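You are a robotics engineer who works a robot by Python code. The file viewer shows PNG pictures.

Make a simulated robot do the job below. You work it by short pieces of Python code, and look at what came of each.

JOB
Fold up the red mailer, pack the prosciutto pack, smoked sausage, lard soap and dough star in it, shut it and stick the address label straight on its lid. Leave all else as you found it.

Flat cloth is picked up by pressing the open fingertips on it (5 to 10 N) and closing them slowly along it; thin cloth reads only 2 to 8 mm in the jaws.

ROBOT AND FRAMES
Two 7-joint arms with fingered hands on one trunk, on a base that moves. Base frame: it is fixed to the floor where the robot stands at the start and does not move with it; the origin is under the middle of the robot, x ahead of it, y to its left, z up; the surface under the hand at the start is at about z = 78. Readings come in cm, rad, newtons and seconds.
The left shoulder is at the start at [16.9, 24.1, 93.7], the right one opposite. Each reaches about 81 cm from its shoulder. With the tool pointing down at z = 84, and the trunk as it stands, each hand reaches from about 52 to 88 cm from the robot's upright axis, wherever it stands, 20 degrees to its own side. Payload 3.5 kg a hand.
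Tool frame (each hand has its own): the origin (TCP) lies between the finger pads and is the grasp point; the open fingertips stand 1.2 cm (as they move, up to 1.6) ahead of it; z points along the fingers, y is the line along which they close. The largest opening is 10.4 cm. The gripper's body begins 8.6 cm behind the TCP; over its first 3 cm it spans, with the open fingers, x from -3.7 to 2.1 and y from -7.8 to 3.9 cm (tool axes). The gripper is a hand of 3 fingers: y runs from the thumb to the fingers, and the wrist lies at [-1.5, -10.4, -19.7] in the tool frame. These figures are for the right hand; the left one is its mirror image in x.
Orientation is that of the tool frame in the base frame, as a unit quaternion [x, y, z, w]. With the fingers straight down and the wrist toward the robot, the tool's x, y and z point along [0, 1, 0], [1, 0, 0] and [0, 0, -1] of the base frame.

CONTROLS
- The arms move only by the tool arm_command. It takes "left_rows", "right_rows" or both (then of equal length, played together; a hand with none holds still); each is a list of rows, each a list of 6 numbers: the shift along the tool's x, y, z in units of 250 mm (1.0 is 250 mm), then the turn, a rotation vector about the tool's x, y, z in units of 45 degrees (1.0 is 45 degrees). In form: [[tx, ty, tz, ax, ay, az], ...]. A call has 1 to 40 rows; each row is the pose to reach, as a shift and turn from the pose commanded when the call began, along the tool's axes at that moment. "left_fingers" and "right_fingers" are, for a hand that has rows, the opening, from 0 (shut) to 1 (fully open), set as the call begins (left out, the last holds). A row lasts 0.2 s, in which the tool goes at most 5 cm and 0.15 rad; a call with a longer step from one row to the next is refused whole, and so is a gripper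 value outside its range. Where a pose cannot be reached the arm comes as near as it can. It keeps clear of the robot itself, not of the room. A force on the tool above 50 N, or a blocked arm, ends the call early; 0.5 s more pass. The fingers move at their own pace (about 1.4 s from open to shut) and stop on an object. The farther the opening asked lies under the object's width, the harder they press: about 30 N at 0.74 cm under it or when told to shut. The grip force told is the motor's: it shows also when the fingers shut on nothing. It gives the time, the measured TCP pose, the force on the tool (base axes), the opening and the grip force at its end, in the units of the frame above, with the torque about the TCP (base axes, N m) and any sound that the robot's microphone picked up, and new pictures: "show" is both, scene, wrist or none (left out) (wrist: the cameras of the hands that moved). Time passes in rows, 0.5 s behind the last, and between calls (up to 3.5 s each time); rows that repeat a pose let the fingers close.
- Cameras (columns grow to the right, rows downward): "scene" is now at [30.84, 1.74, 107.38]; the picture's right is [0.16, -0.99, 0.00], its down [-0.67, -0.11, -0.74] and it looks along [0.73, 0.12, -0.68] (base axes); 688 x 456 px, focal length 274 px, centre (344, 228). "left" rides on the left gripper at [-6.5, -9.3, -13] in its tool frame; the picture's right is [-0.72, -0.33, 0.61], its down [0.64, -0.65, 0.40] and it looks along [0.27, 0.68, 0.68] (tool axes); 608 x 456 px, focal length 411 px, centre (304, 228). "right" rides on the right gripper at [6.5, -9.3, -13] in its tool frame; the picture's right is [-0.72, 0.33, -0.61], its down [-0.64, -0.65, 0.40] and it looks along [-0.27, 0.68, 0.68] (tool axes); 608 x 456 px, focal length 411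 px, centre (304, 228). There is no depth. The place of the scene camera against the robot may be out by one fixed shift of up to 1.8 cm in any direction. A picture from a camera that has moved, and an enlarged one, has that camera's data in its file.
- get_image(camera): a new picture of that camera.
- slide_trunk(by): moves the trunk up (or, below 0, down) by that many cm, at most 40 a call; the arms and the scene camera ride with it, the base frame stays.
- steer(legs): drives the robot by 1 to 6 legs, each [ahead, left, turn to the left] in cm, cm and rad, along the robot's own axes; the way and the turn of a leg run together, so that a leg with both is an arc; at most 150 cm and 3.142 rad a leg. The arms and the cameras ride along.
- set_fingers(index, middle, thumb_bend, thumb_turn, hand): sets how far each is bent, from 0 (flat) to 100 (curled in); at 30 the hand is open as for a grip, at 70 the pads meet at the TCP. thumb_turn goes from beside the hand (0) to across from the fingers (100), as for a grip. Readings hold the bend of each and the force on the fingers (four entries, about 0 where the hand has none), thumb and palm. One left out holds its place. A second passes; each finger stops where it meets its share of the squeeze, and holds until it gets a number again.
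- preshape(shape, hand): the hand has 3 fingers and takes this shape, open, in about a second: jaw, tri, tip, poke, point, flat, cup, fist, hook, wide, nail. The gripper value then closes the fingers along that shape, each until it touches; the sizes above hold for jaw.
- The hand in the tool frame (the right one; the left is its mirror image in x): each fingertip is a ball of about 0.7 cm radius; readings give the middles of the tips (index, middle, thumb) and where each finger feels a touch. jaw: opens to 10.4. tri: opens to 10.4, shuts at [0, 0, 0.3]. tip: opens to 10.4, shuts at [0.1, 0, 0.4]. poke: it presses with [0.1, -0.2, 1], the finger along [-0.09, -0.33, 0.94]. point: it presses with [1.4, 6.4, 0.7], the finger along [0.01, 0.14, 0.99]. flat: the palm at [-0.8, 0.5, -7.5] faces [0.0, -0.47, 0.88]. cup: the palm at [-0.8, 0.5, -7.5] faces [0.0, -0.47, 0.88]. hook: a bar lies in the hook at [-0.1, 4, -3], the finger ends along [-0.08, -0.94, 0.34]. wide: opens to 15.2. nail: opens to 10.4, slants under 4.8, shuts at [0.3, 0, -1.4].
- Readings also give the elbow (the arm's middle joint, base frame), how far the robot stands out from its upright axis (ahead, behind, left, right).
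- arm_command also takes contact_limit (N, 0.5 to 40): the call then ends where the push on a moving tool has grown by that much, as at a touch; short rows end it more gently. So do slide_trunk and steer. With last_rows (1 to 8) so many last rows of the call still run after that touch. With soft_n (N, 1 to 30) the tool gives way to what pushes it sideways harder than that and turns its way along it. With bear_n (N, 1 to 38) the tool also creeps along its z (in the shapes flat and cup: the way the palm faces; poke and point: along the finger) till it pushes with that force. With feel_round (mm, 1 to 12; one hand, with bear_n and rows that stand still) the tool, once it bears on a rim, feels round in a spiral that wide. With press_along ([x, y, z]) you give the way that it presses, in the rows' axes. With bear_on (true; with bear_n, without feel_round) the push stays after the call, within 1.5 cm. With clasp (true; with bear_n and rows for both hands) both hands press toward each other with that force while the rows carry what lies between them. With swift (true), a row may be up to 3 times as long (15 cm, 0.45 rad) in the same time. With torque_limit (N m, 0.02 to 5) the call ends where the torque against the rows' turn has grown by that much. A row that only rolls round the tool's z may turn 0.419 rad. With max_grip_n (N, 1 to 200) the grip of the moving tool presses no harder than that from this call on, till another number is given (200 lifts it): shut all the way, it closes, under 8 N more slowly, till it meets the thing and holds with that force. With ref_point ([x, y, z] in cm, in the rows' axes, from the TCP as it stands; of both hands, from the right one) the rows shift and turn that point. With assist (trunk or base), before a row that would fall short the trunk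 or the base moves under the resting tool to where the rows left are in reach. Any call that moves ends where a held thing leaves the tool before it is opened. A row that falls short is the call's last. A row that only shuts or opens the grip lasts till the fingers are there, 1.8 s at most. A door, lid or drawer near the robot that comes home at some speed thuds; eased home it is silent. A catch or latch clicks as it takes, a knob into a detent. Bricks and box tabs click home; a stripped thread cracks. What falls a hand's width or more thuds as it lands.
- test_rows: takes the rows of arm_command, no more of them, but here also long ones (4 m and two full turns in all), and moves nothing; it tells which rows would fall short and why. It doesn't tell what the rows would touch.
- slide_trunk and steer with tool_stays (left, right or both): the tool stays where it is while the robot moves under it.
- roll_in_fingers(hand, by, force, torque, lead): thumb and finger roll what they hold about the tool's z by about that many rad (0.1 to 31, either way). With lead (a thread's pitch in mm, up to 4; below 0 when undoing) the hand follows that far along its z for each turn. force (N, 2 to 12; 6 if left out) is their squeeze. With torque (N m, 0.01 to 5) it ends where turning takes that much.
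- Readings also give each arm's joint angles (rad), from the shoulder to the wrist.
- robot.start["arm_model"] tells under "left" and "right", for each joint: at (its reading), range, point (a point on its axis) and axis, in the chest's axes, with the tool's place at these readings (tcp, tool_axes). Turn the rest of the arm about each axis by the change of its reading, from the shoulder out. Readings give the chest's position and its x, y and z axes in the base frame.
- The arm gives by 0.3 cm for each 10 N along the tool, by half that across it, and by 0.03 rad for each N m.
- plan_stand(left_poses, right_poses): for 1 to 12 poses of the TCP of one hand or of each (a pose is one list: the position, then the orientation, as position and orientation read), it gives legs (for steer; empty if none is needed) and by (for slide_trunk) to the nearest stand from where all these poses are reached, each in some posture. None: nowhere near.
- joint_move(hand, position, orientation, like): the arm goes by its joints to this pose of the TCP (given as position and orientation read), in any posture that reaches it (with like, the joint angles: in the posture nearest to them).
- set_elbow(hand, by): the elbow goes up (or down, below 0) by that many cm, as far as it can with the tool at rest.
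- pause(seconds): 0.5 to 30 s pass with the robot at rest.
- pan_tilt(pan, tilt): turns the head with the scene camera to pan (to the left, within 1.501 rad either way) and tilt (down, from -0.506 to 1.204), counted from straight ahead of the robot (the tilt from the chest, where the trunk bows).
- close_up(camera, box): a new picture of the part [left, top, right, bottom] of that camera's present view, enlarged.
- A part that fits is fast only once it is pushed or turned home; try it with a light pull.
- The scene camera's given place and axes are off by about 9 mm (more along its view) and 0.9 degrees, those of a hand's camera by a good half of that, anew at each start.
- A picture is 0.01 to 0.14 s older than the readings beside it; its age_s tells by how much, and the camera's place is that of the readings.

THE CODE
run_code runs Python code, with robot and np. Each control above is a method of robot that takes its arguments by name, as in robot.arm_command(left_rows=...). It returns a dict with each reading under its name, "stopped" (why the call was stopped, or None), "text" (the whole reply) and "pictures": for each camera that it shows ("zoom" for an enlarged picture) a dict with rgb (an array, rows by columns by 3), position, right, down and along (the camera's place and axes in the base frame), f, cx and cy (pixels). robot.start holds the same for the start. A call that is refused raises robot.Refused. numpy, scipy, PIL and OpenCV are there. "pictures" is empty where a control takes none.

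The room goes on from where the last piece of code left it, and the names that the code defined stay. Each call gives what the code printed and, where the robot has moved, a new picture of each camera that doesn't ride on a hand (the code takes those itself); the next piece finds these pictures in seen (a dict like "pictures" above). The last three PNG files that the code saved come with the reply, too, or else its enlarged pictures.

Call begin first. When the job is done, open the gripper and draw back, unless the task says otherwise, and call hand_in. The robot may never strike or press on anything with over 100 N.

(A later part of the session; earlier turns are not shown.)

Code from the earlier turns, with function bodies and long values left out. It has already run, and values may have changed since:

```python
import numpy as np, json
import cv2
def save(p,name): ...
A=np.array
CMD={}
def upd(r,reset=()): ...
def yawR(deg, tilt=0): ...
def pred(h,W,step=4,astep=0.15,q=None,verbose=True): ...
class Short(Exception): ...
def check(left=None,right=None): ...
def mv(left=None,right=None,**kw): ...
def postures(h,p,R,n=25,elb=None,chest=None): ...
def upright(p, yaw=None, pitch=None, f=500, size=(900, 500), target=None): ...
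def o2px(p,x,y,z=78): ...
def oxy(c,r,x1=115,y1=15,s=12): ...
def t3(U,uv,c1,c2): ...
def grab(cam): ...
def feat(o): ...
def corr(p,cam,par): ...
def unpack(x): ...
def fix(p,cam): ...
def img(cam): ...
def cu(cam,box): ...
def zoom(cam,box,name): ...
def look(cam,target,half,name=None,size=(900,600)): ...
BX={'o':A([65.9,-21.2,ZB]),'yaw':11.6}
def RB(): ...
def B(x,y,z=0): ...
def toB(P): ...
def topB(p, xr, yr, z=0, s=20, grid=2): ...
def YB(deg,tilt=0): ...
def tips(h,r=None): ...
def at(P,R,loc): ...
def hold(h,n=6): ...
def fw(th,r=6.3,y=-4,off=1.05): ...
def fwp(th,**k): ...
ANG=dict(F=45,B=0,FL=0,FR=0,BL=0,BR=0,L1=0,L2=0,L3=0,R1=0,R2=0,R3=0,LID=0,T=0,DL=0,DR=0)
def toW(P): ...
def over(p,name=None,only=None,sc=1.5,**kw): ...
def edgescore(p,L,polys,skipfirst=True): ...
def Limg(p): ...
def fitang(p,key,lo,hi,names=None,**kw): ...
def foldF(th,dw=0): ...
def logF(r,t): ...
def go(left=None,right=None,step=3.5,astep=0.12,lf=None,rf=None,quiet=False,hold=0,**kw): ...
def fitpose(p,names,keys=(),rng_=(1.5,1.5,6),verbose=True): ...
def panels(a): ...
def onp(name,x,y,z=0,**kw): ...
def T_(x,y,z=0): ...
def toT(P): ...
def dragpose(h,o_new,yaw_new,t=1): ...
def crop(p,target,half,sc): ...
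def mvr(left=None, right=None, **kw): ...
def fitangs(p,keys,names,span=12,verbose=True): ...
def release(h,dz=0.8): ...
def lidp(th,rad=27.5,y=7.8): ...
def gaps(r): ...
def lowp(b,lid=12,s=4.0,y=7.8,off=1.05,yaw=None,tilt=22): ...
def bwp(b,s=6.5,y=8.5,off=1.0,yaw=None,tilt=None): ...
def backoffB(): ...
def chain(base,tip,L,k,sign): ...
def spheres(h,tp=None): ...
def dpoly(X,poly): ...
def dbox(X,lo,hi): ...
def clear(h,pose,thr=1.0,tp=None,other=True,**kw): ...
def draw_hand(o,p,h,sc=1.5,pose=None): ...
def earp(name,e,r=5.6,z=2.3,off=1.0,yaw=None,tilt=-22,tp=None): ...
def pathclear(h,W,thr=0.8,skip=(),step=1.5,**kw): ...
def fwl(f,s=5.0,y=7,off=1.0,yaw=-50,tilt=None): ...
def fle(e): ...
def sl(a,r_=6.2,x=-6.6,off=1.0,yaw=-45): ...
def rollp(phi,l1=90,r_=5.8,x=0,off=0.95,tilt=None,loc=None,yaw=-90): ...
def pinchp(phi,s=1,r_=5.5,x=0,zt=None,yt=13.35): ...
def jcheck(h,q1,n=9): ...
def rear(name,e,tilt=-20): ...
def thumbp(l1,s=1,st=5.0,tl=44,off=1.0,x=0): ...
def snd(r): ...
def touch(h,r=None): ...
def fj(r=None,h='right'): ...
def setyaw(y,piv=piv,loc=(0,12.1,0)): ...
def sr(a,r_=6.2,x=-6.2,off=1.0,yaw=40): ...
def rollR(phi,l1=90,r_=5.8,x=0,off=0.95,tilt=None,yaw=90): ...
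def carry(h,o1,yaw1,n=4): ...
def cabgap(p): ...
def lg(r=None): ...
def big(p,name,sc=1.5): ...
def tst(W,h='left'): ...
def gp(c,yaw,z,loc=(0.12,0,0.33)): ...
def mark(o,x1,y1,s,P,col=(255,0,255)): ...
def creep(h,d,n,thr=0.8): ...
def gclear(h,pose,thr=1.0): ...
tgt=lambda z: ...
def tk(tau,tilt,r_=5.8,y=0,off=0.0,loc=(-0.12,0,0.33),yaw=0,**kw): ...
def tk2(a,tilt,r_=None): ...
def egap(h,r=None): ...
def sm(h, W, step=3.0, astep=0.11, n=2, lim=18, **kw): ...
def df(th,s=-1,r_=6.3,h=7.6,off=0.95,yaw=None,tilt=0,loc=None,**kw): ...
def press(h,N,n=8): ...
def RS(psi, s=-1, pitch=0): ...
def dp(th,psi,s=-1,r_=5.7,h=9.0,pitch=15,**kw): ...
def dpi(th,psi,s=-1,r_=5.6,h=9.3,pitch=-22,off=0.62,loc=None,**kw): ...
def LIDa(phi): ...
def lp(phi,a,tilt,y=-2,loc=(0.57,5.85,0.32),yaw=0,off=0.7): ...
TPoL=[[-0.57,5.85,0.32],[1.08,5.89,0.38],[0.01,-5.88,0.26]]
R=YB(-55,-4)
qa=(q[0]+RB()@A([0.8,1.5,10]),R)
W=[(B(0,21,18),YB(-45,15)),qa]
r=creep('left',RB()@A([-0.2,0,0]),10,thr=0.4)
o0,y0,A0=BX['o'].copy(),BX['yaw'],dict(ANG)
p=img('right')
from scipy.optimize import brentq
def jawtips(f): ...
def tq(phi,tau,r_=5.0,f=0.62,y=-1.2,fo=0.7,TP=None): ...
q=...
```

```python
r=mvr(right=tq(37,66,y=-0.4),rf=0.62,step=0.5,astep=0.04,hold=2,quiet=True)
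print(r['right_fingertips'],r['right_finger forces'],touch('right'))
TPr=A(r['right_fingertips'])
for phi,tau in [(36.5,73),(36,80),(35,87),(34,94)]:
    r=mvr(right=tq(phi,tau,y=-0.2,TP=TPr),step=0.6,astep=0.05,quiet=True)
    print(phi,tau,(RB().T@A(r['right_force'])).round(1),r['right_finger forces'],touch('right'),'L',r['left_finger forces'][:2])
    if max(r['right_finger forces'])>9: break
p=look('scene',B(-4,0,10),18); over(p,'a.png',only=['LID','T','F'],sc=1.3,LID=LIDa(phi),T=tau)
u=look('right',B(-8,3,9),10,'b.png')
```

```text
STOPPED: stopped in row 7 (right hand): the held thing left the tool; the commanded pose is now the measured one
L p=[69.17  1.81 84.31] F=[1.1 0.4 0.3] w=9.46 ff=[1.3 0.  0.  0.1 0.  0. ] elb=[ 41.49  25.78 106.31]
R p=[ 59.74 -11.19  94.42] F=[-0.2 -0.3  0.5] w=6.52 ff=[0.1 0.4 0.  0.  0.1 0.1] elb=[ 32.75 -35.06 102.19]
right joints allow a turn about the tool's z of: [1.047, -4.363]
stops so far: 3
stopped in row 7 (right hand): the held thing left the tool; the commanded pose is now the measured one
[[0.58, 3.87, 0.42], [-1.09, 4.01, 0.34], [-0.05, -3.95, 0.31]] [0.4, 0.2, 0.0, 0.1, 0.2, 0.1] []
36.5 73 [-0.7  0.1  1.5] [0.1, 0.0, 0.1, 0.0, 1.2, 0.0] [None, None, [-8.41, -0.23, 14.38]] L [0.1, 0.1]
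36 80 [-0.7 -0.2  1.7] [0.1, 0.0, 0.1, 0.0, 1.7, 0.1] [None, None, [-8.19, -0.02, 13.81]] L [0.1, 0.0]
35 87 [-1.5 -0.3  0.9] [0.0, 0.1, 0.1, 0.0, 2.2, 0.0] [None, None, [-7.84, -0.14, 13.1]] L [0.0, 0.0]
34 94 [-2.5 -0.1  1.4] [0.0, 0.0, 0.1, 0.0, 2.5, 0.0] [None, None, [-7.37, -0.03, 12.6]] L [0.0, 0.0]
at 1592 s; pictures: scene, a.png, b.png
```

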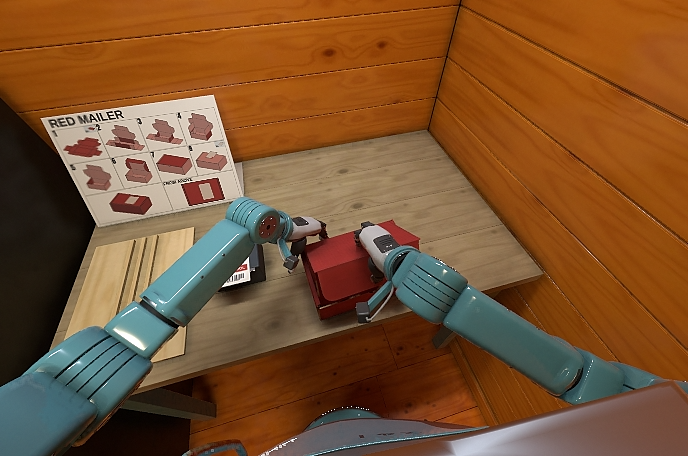

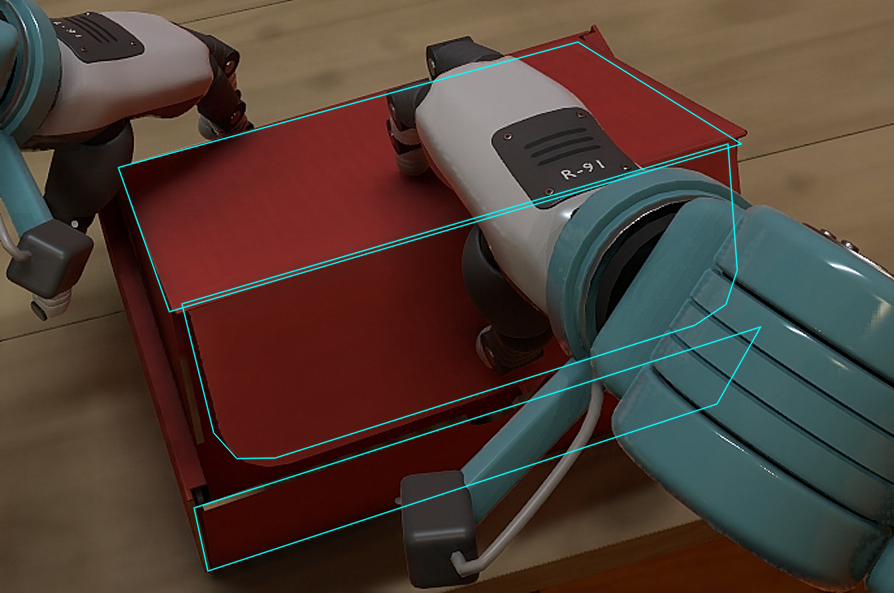

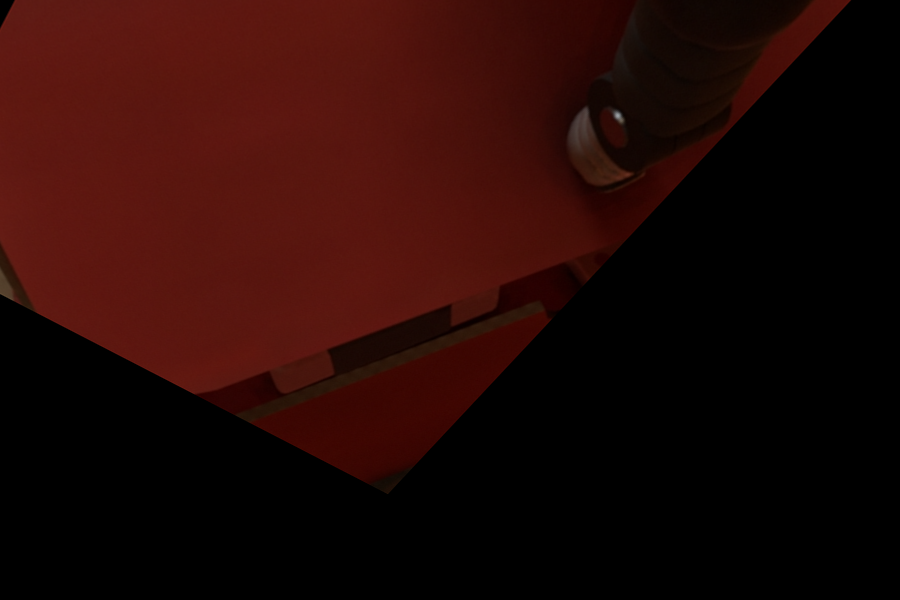

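```python
for phi,tau in [(32.5,99),(31,101.5),(29.5,102),(28,102),(26.5,102),(25,101.5)]:
    r=mvr(right=tq(phi,tau,y=-0.2,TP=TPr),step=0.5,astep=0.04,hold=1,quiet=True)
    F=(RB().T@A(r['right_force'])).round(1)
    print(phi,tau,F,r['right_finger forces'],touch('right'),'L',r['left_finger forces'][:2])
    if max(r['right_finger forces'])>5.5 or F[2]>4.5: break
p=look('scene',B(-6,3,9),14,'c.png'); over(p,'a.png',only=['LID','T','F'],sc=1.3,LID=LIDa(phi),T=tau)
u=look('right',B(-8,3,9),10,'b.png')
```

```text
32.5 99 [-2.6 -1.   1.3] [0.1, 0.1, 0.0, 0.0, 2.9, 0.0] [None, None, [-7.16, -0.02, 11.69]] L [0.4, 0.0]
31 101.5 [-2.   0.1  1.9] [0.0, 0.1, 0.0, 0.1, 3.0, 0.0] [None, None, [-7.21, -0.13, 11.26]] L [0.7, 0.0]
29.5 102 [-3.2 -0.3  1.1] [0.0, 0.0, 0.1, 0.0, 2.4, 0.0] [None, None, [-7.18, 0.02, 10.89]] L [1.6, 0.0]
28 102 [-1.7 -0.2  1.1] [0.1, 0.0, 0.0, 0.0, 1.9, 0.0] [None, None, [-7.17, 0.04, 10.53]] L [2.7, 0.0]
26.5 102 [-2.8 -1.1  3.6] [0.1, 0.0, 0.0, 0.0, 3.8, 0.0] [None, None, [-7.28, -0.06, 10.23]] L [4.1, 0.0]
25 101.5 [-3.  -0.6  4.7] [0.9, 0.9, 0.0, 0.0, 4.0, 0.1] [[-1.0, 0.53, 12.69], [-0.85, -1.11, 12.83], [-7.3, -0.05, 9.78]] L [1.9, 0.0]
at 1601 s; pictures: scene, c.png, a.png, b.png
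```

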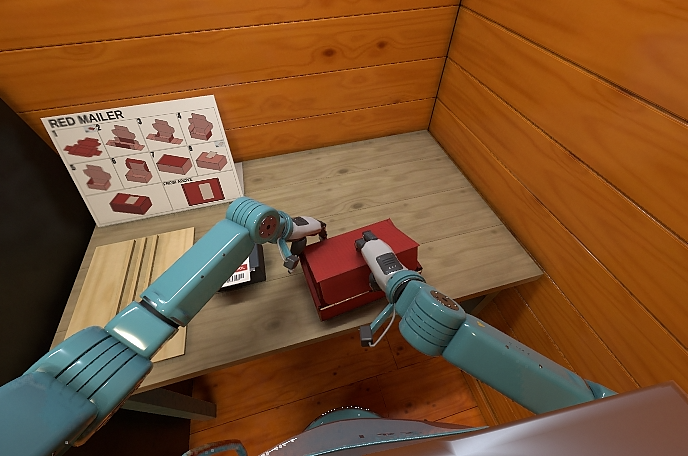

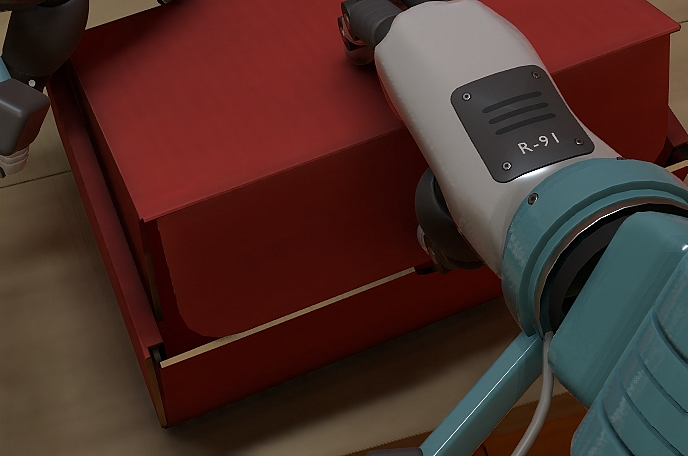

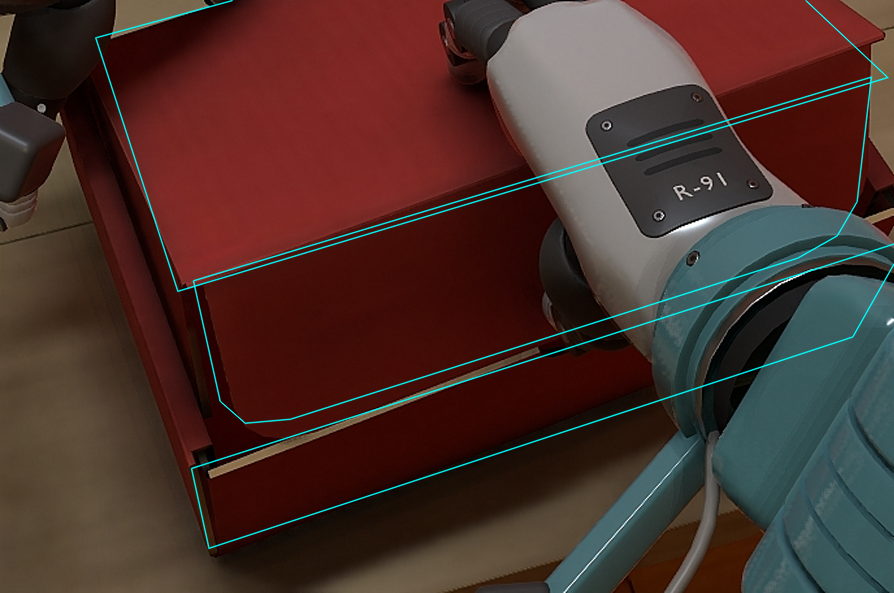

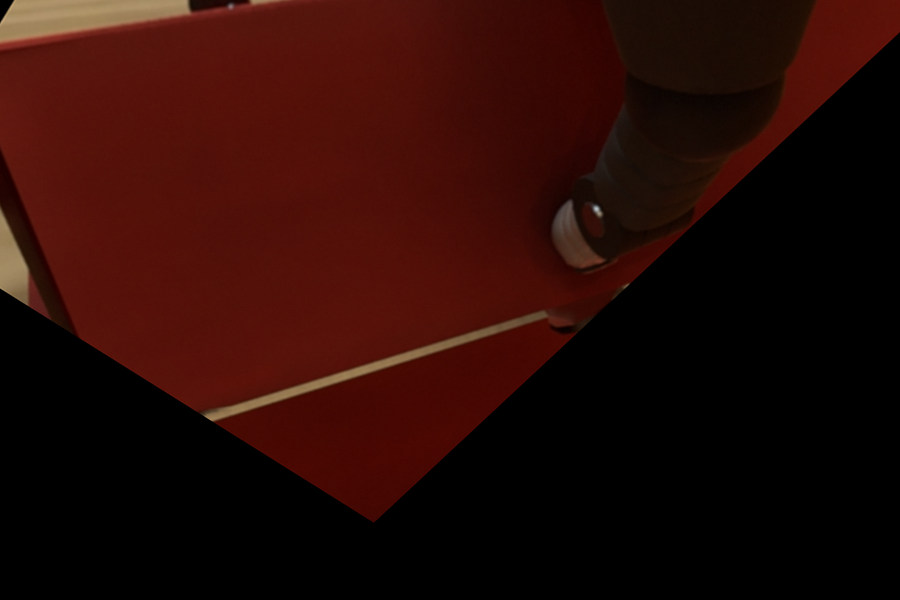

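```python
look('scene',B(-8,8,8),5,'a.png')
look('right',B(-8,3,8),5,'b.png')
p=look('scene',B(-2,0,9),22)
fitpose(p,['F','L1','LID'],keys=('LID',),rng_=(0.8,0.8,4))
ANG['T']=98
over(p,'c.png',only=['LID','T','F','L1'],sc=1.5); print(180-ANG['B']-ANG['LID'],touch('right'),touch('left'))
```

```text
fit [64.91 -9.44 78.3 ] 13.04 {'LID': np.float64(62.0)} score 0.32
29.48439250513556 [[-1.42, 0.3, 12.69], [-1.36, -1.35, 12.83], [-7.74, 0.06, 9.78]] [[7.97, 5.47, 7.96], None, None]
at 1605 s; pictures: a.png, b.png, c.png
```

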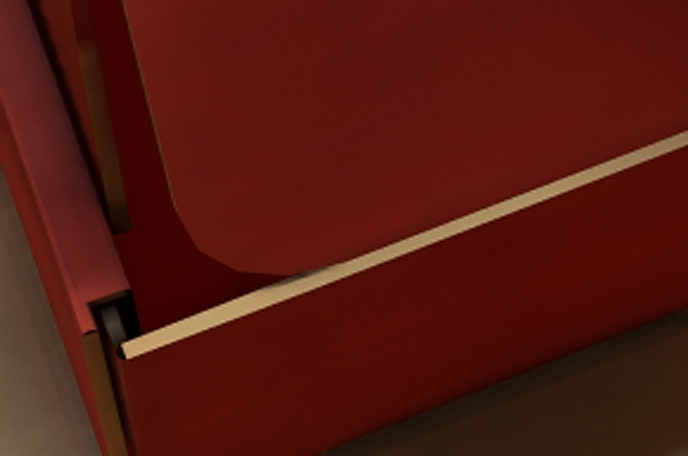

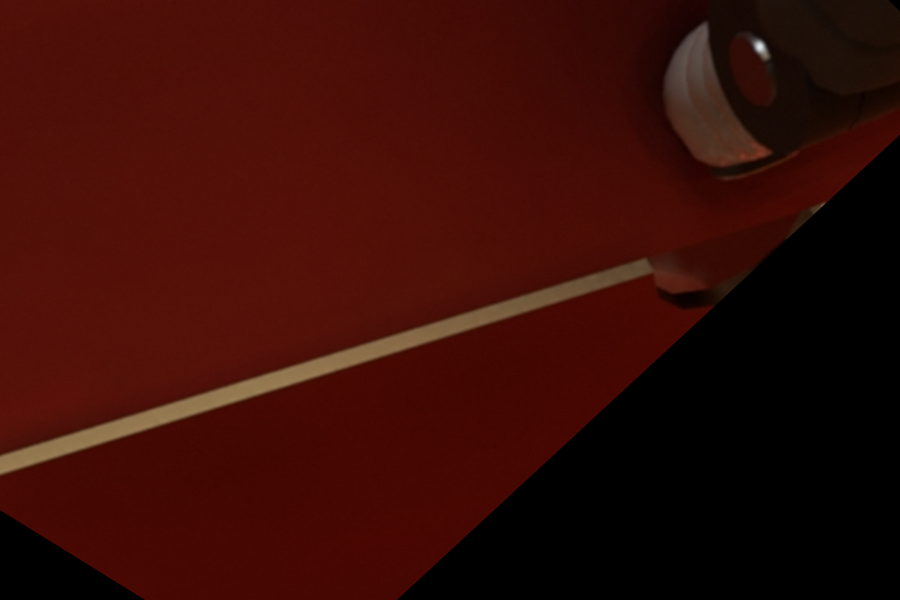

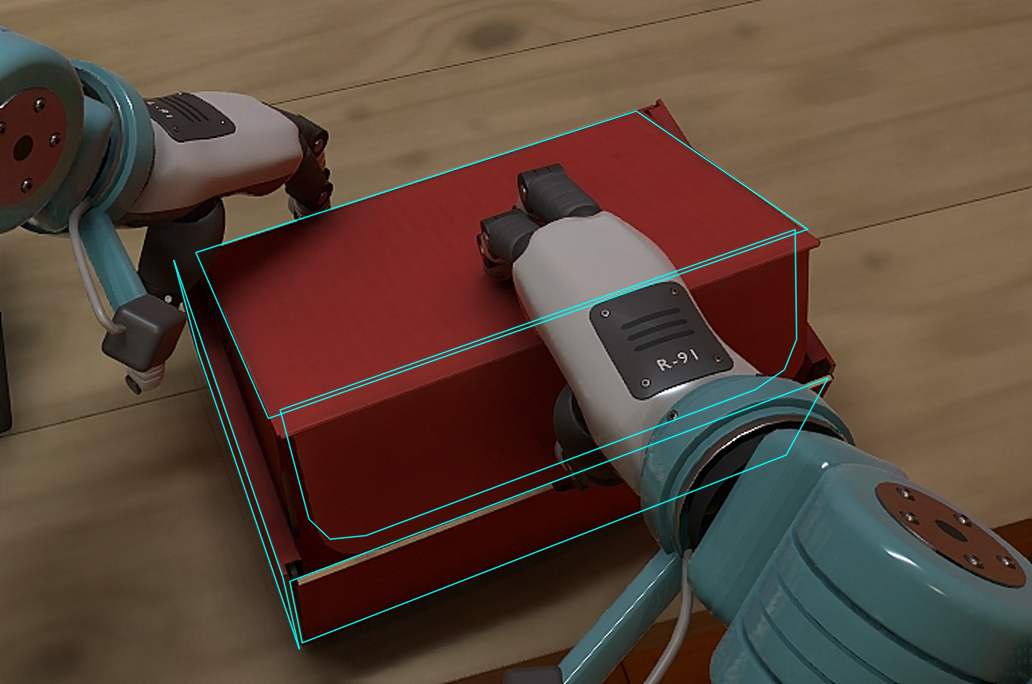

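```python
BX['o']=BX['o']+RB()@A([-0.1,-0.15,0])
for phi,tau in [(25.5,102),(24,101.5),(22.5,100.5),(21,99.5)]:
    q=tq(phi,tau,r_=4.8,y=0.1,TP=TPr); q=(q[0],yawR(10.5,tq.tilt))
    q=at(onp('T',31.4+4.8,0.1,-1.0,LID=LIDa(phi),T=tau),q[1],TPr[2])
    r=mvr(right=q,step=0.4,astep=0.04,hold=1,quiet=True)
    F=(RB().T@A(r['right_force'])).round(1)
    print(phi,tau,F,r['right_finger forces'],touch('right'),'L',r['left_finger forces'][:2],snd(r))
    if max(r['right_finger forces'])>7 or F[2]>7: break
p=look('scene',B(-6,3,9),14,'a.png')
u=look('right',B(-8,3,8),7,'b.png')
```

```text
25.5 102 [-2.8 -1.4  2.2] [0.5, 2.0, 0.0, 0.0, 2.8, 0.0] [[-0.83, 0.42, 12.61], [-0.82, -1.43, 12.6], [-7.27, 0.08, 10.1]] L [1.9, 0.1] []
24 101.5 [-2.4 -0.1  1.1] [0.7, 1.3, 0.0, 0.1, 2.8, 0.0] [[-0.85, 0.52, 12.44], [-0.94, -1.06, 12.51], [-7.28, 0.45, 9.72]] L [1.9, 0.0] []
22.5 100.5 [-1.6 -0.1  1.9] [0.9, 1.4, 0.1, 0.1, 2.0, 0.0] [[-0.96, 0.52, 12.36], [-1.03, -1.17, 12.3], [-7.41, 0.22, 9.53]] L [1.6, 0.0] []
21 99.5 [-0.5  0.6  1.3] [0.6, 1.0, 0.1, 0.0, 2.1, 0.0] [[-1.2, 0.52, 12.12], [-1.18, -1.25, 12.12], [-7.49, 0.23, 9.12]] L [1.4, 0.0] []
at 1612 s; pictures: scene, a.png, b.png
```

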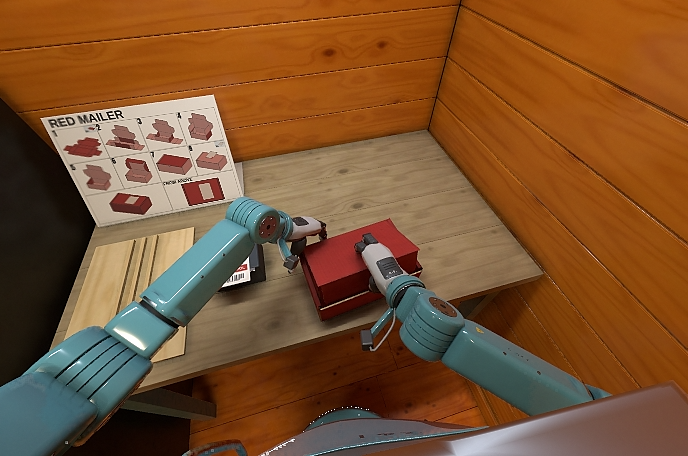

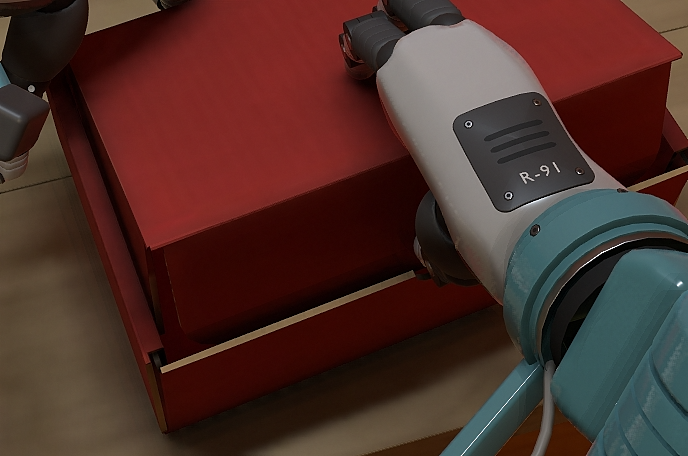

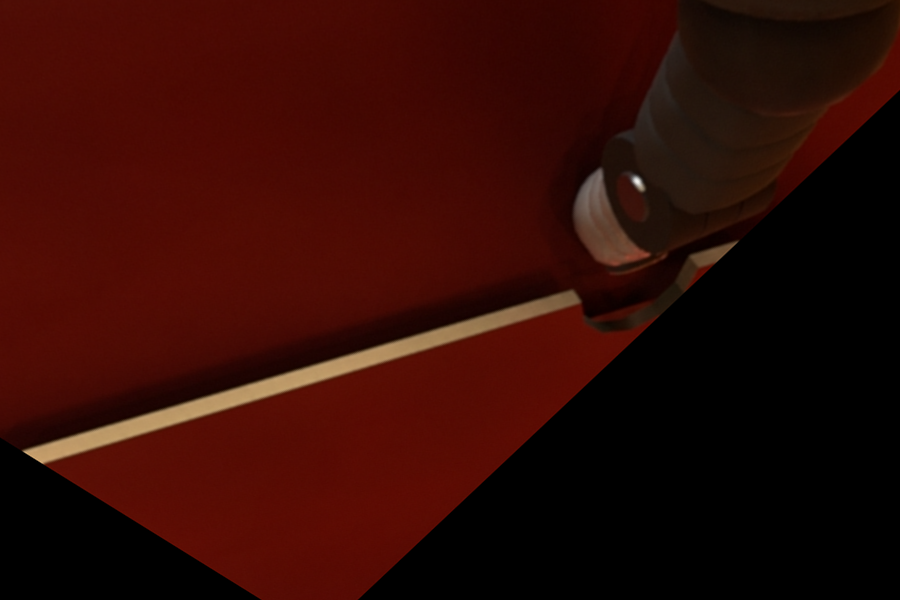

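```python
def lq(phi,a,tilt,y=0.6,off=0.7): return at(onp('LID',31.4-a,y,-0.3-off,LID=LIDa(phi)),yawR(10.5,tilt),TPr[0])
print(toB(tips('right')).round(2),tq.a,tq.tilt)
r=mvr(right=[lq(20.5,5.0,20),lq(20,5.0,10)],step=0.6,astep=0.05,quiet=True); print(r['right_finger forces'],touch('right'))
for phi,a,tilt in [(17,4.8,6),(14,4.6,3),(11,4.4,0),(8,4.2,-2),(5,4.0,-3)]:
    r=mvr(right=lq(phi,a,tilt),step=0.5,astep=0.05,hold=1,quiet=True)
    F=(RB().T@A(r['right_force'])).round(1)
    print(phi,F,r['right_finger forces'],touch('right'),'L',r['left_finger forces'][:2],snd(r))
    if F[2]>9: break
p=look('scene',B(-2,0,9),20,'a.png')
u=look('right',B(-7,3,8),9,'b.png')
```

```text
[[-0.92  0.43 12.7 ]
 [-1.08 -1.29 12.69]
 [-8.11  0.2   9.24]] 5.282585609392719 26.856512911702044
[0.0, 2.1, 0.0, 0.0, 0.0, 0.0] [None, [-1.23, -1.44, 11.61], None]
17 [0.3 1.2 2. ] [0.0, 2.6, 0.1, 0.0, 0.0, 0.0] [None, [-1.76, -1.39, 11.15], None] L [0.0, 0.0] []
14 [1.4 0.4 1.6] [0.0, 2.8, 0.0, 0.0, 0.0, 0.0] [None, [-1.96, -1.26, 10.81], None] L [0.0, 0.0] []
11 [ 1.9 -1.2  3.1] [0.0, 2.5, 0.0, 0.0, 0.0, 0.0] [None, [-2.48, -1.22, 10.08], None] L [0.1, 0.0] []
8 [0.9 0.9 2.4] [0.1, 2.0, 0.0, 0.0, 0.0, 0.0] [None, [-3.06, -1.03, 9.74], None] L [0.0, 0.1] []
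5 [-0.4 -0.1  1.4] [0.0, 1.8, 0.0, 0.0, 0.0, 0.0] [None, [-3.35, -1.06, 9.26], None] L [0.0, 0.0] []
at 1622 s; pictures: scene, a.png, b.png
```

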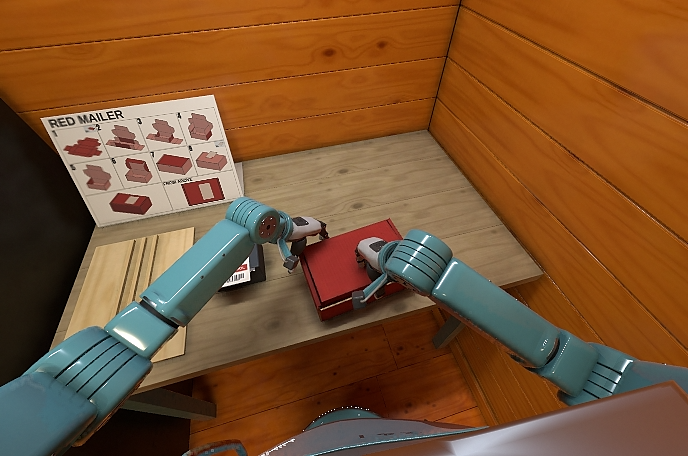

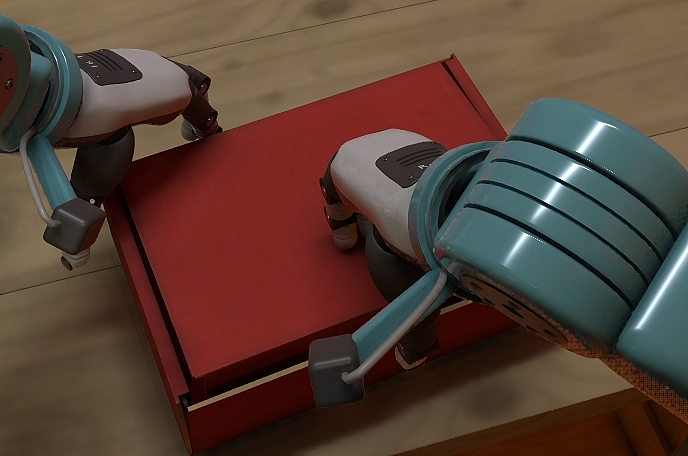

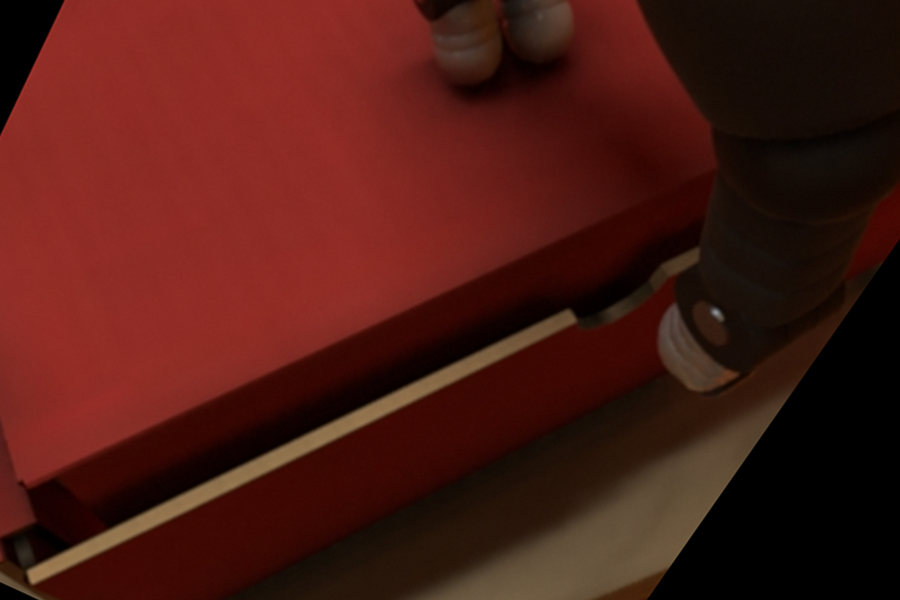

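```python
for k in range(12):
    r=mvr(right=(CMD['right'][0]+[0,0,-0.15],CMD['right'][1]),hold=1,quiet=True)
    F=(RB().T@A(r['right_force'])).round(1)
    print(k,F,r['right_finger forces'][:2],touch('right'),toB(tips('right'))[1].round(2),snd(r))
    if sum(r['right_finger forces'][:2])>7: break
p=look('scene',B(-2,0,9),20,'a.png')
u=look('right',B(-7,3,8),9,'b.png')
```

```text
0 [-0.3 -0.5  1.7] [0.0, 1.9] [None, [-3.22, -0.86, 9.17], None] [-3.19 -0.92 10.13] []
1 [-0.4 -0.7  1.6] [0.0, 1.5] [None, [-3.24, -0.99, 8.85], None] [-3.19 -1.06  9.69] []
2 [-0.5  0.2  1.8] [0.0, 1.5] [None, [-3.24, -0.87, 8.65], None] [-3.14 -0.93  9.47] []
3 [-0.6  0.2  0.3] [0.1, 0.4] [None, [-3.03, -0.81, 8.46], None] [-3.05 -1.11  9.32] []
4 [-1.2  0.2  2.3] [0.0, 1.6] [None, [-3.19, -0.84, 8.3], None] [-3.24 -1.09  9.13] []
5 [ 0.3 -1.2  1.7] [0.1, 1.4] [None, [-3.16, -0.92, 8.37], None] [-3.22 -1.01  9.15] []
6 [-0.1  0.2 -0.3] [0.0, 0.5] [None, [-3.28, -0.65, 8.0], None] [-3.31 -1.08  8.8 ] []
7 [ 0.9 -1.2  2.2] [0.0, 1.4] [None, [-3.31, -1.06, 8.01], None] [-3.18 -1.21  8.71] []
8 [-1.4  0.2  1.2] [0.8, 0.2] [[-2.81, 1.08, 7.85], None, None] [-3.05 -0.95  8.5 ] []
9 [0.5 0.2 2.1] [2.2, 0.6] [[-2.82, 1.14, 7.84], [-3.18, -0.71, 7.84], None] [-3.05 -0.97  8.82] []
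10 [ 0.9 -0.2  4.7] [0.0, 5.5] [None, [-3.16, -0.65, 7.87], None] [-3.05 -0.93  8.69] []
11 [-0.3 -1.   7.1] [4.1, 2.9] [[-2.6, 1.18, 7.89], [-3.19, -0.56, 7.81], None] [-3.04 -0.96  8.67] []
at 1634 s; pictures: scene, a.png, b.png
```

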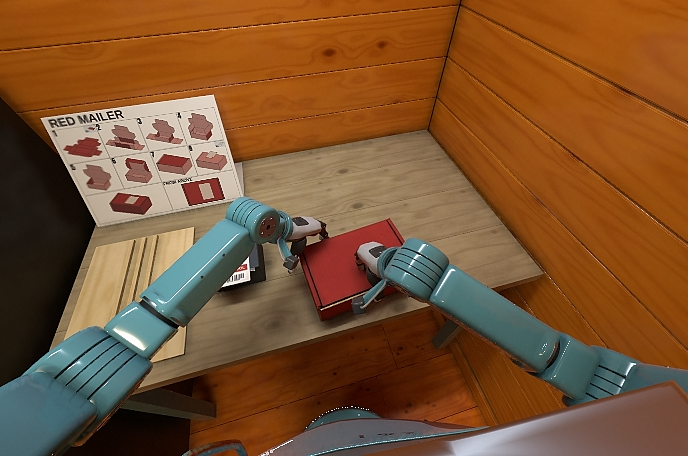

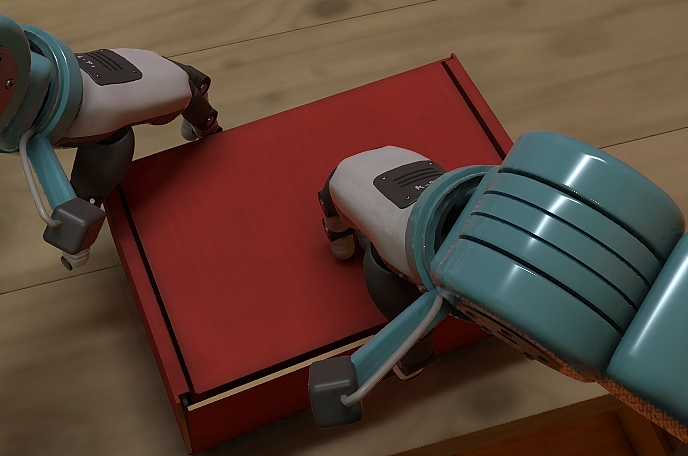

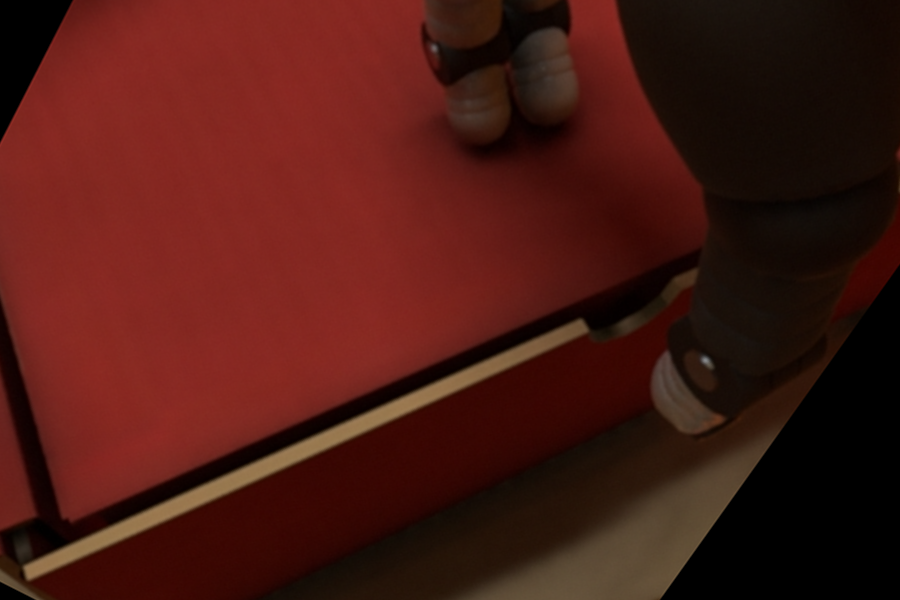

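```python
r=robot.pause(seconds=8); upd(r); print(r['right_force'],r['right_finger forces'])
for k in range(8):
    r=mvr(right=(CMD['right'][0]+[0,0,0.25],CMD['right'][1]),hold=1,quiet=True)
    print(k,r['right_finger forces'][:2],touch('right'),toB(tips('right'))[1].round(2),snd(r))
r=mvr(right=(CMD['right'][0]+[0,0,2],CMD['right'][1]),hold=1,quiet=True)
p=look('scene',B(-2,0,9),20,'a.png')
u=look('right',B(-7,3,8),9,'b.png')
u=look('left',B(0,11,8),9,'c.png')
```

```text
[-1.3, 0.3, 7.6] [0.0, 7.7, 0.0, 0.0, 0.0, 0.1]
0 [0.0, 4.7] [None, [-3.07, -0.78, 7.72], None] [-3.   -1.03  8.58] []
1 [0.0, 0.8] [None, [-3.07, -0.74, 7.77], None] [-3.05 -1.14  8.66] []
2 [0.1, 0.1] [] [-3.06 -1.19  8.76] []
3 [0.0, 0.1] [] [-3.17 -1.06  9.03] []
4 [0.1, 0.0] [] [-3.23 -1.09  9.37] []
5 [0.0, 0.0] [] [-3.14 -1.15  9.57] []
6 [0.0, 0.1] [] [-3.2  -1.05  9.71] []
7 [0.1, 0.0] [] [-3.16 -1.16 10.1 ] []
at 1652 s; pictures: scene, a.png, b.png, c.png
```

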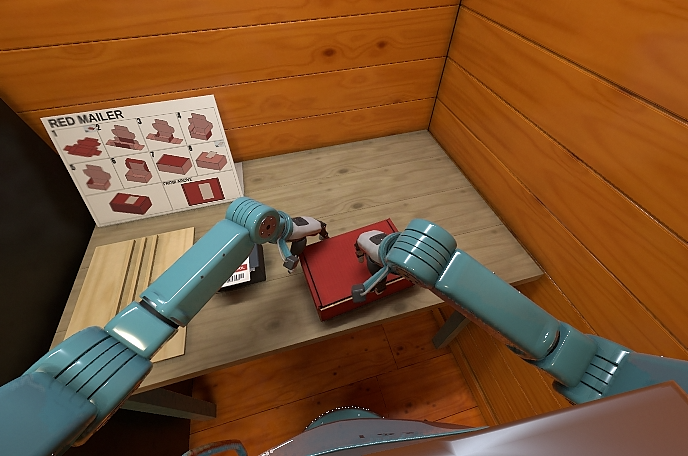

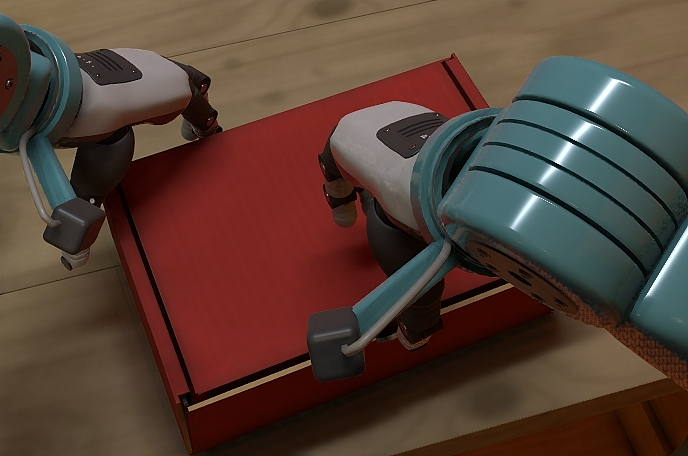

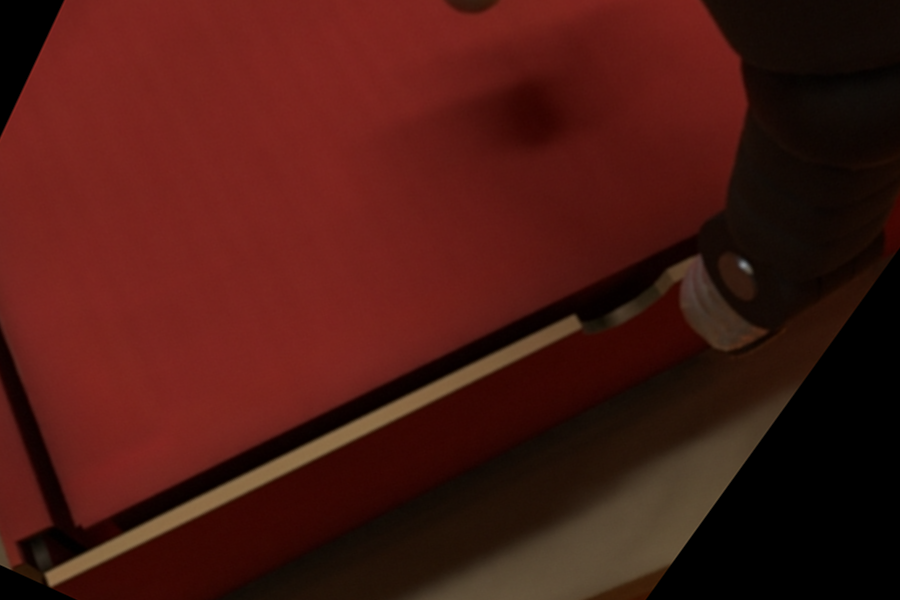

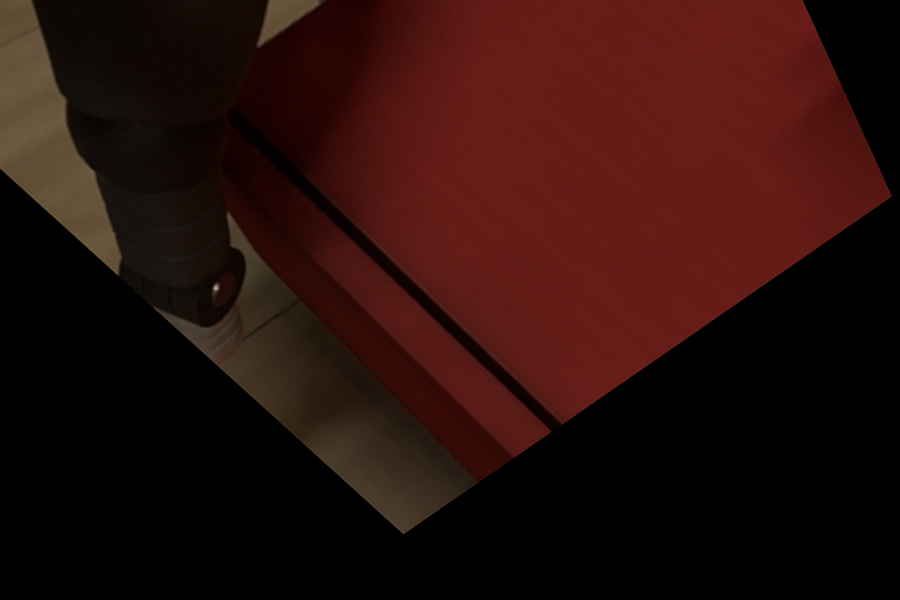

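```python
p0,R0=CMD['left']
r=mvr(left=[(p0+RB()@A([1.3,0.6,0]),R0),(p0+RB()@A([1.5,1.5,11]),R0)],step=2,quiet=True)
r=sm('left',[(A([57,24,101]),yawR(-10,15))])
r=sm('right',[(B(-8,-8,18),YB(0,0)),(B(-8,-17,19),YB(5,10))])
r=robot.pan_tilt(pan=0.0,tilt=0.92); upd(r)
p=look('scene',B(0,0,8),20,'a.png')
look('scene',A([68,19.5,85]),13,'b.png')
look('left',A([66,19.5,85]),11,'c.png')
```

```text
left done; least elbow gap 17.5 elb [19.74, 32.1, 100.92]
right done; least elbow gap 16.0 elb [24.23, -33.05, 100.59]
at 1669 s; pictures: scene, a.png, b.png, c.png
```

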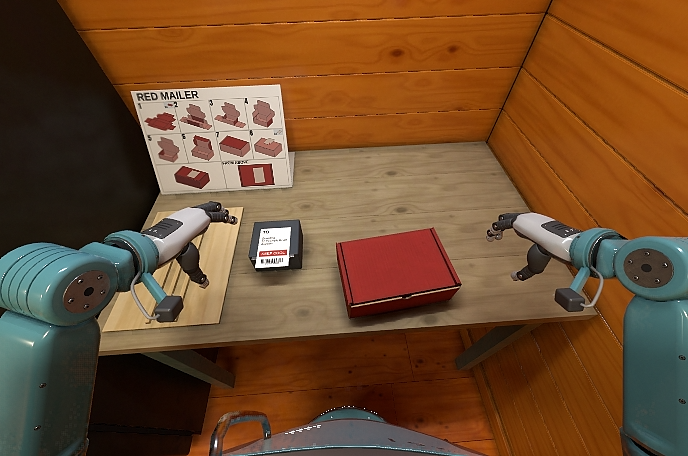

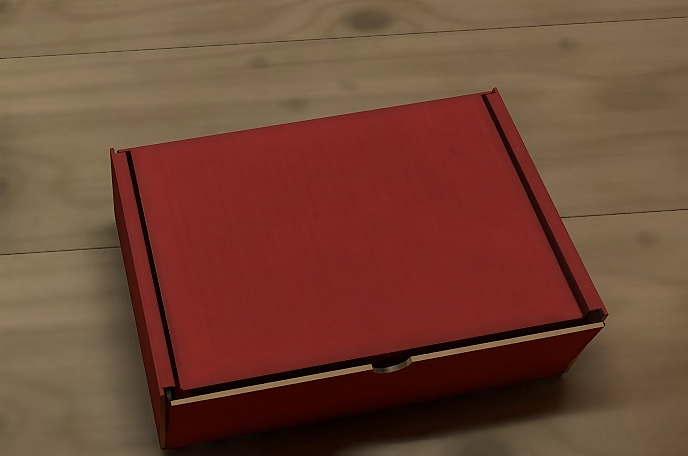

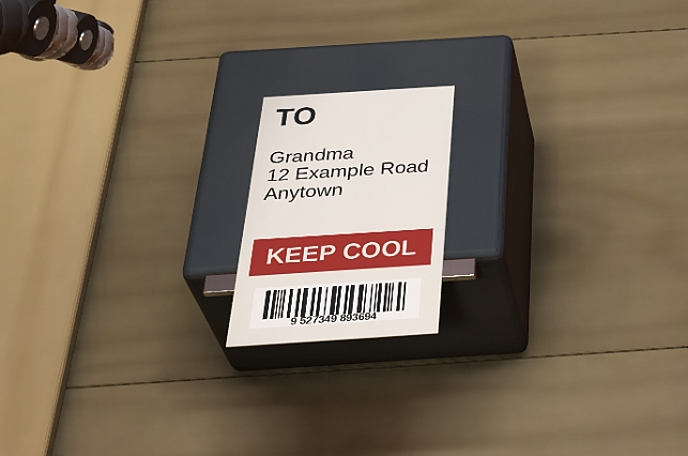

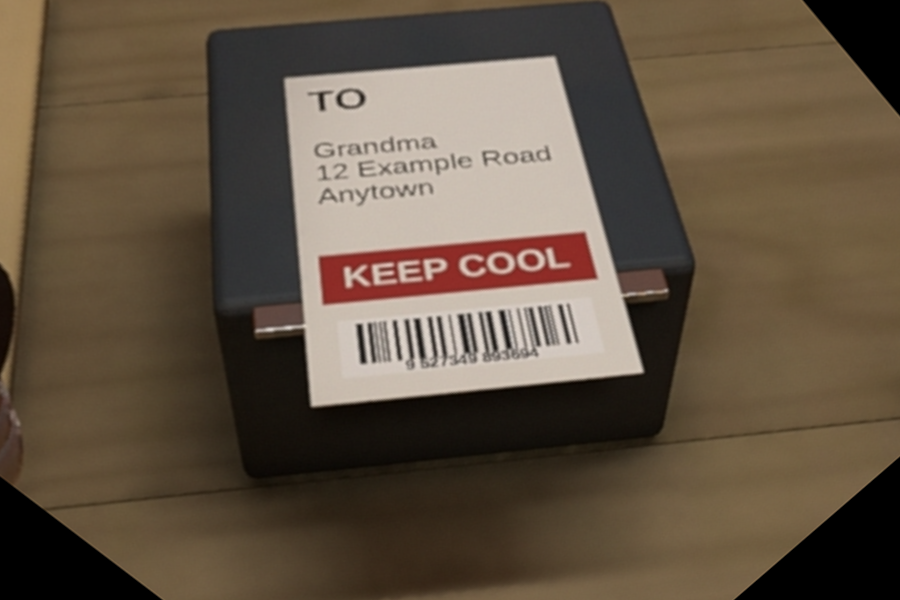

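```python
z=cu('scene',[218,152,298,196]); save(z,'a.png')
z=cu('scene',[160,156,226,196]); save(z,'b.png')
z=cu('scene',[215,122,295,166]); save(z,'c.png')
```

```text
at 1672 s; pictures: a.png, b.png, c.png
```

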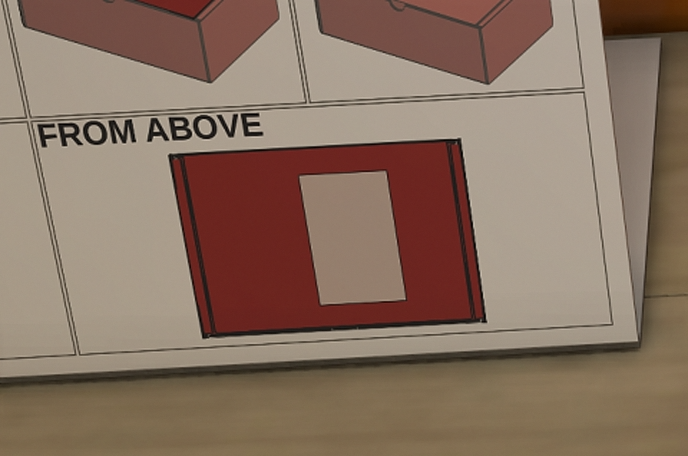

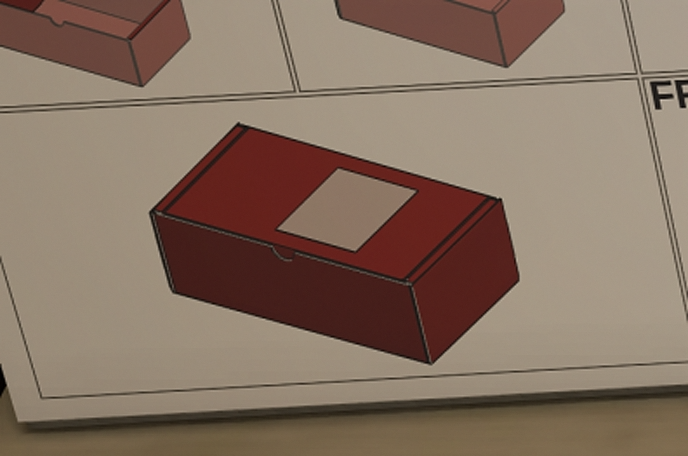

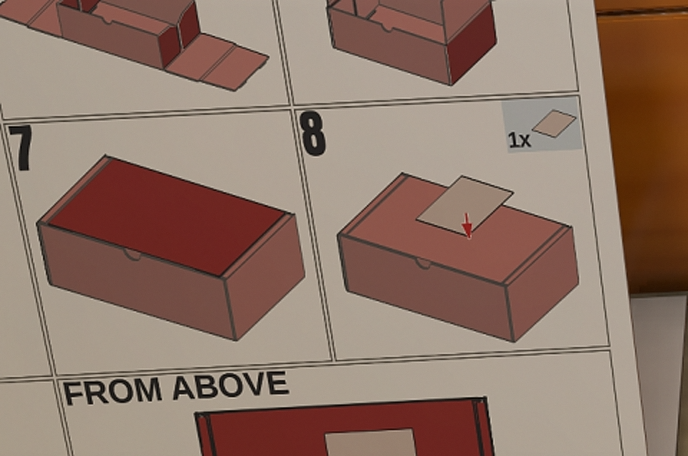

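```python
Hm=cv2.getPerspectiveTransform(np.float32([[169,155],[461,139],[486,322],[204,338]]),np.float32([[8.2,12.35],[8.2,-12.35],[-8.2,-12.35],[-8.2,12.35]]))
c=cv2.perspectiveTransform(np.float32([[[299,175],[387,170],[406,300],[320,305]]]),Hm)[0]; print(c.round(2),c.mean(0))
def labelquad(p,dbg=None,vmin=None):
    im=p['rgb'].astype(np.float32); g=im.min(2)
    return g
ANG.update(LID=LIDa(-1.2),T=84,DL=88,DR=88)
ps=look('scene',B(0,0,8),18); fitpose(ps,['F','L1','LID'],rng_=(0.5,0.5,2)); over(ps,'a.png',only=['F','L1','R1','LID'],sc=1.4)
s1=look('scene',A([68,19.5,85]),10); save(s1,'b.png')
l1=look('left',A([66,19.5,85.5]),9); save(l1,'c.png')
```

```text
[[ 5.86  1.75]
 [ 5.87 -5.73]
 [-5.77 -5.68]
 [-5.78  1.82]] [ 0.05 -1.96]
fit [64.53 -9.57 78.3 ] 13.47 {} score 0.41
at 1676 s; pictures: a.png, b.png, c.png
```

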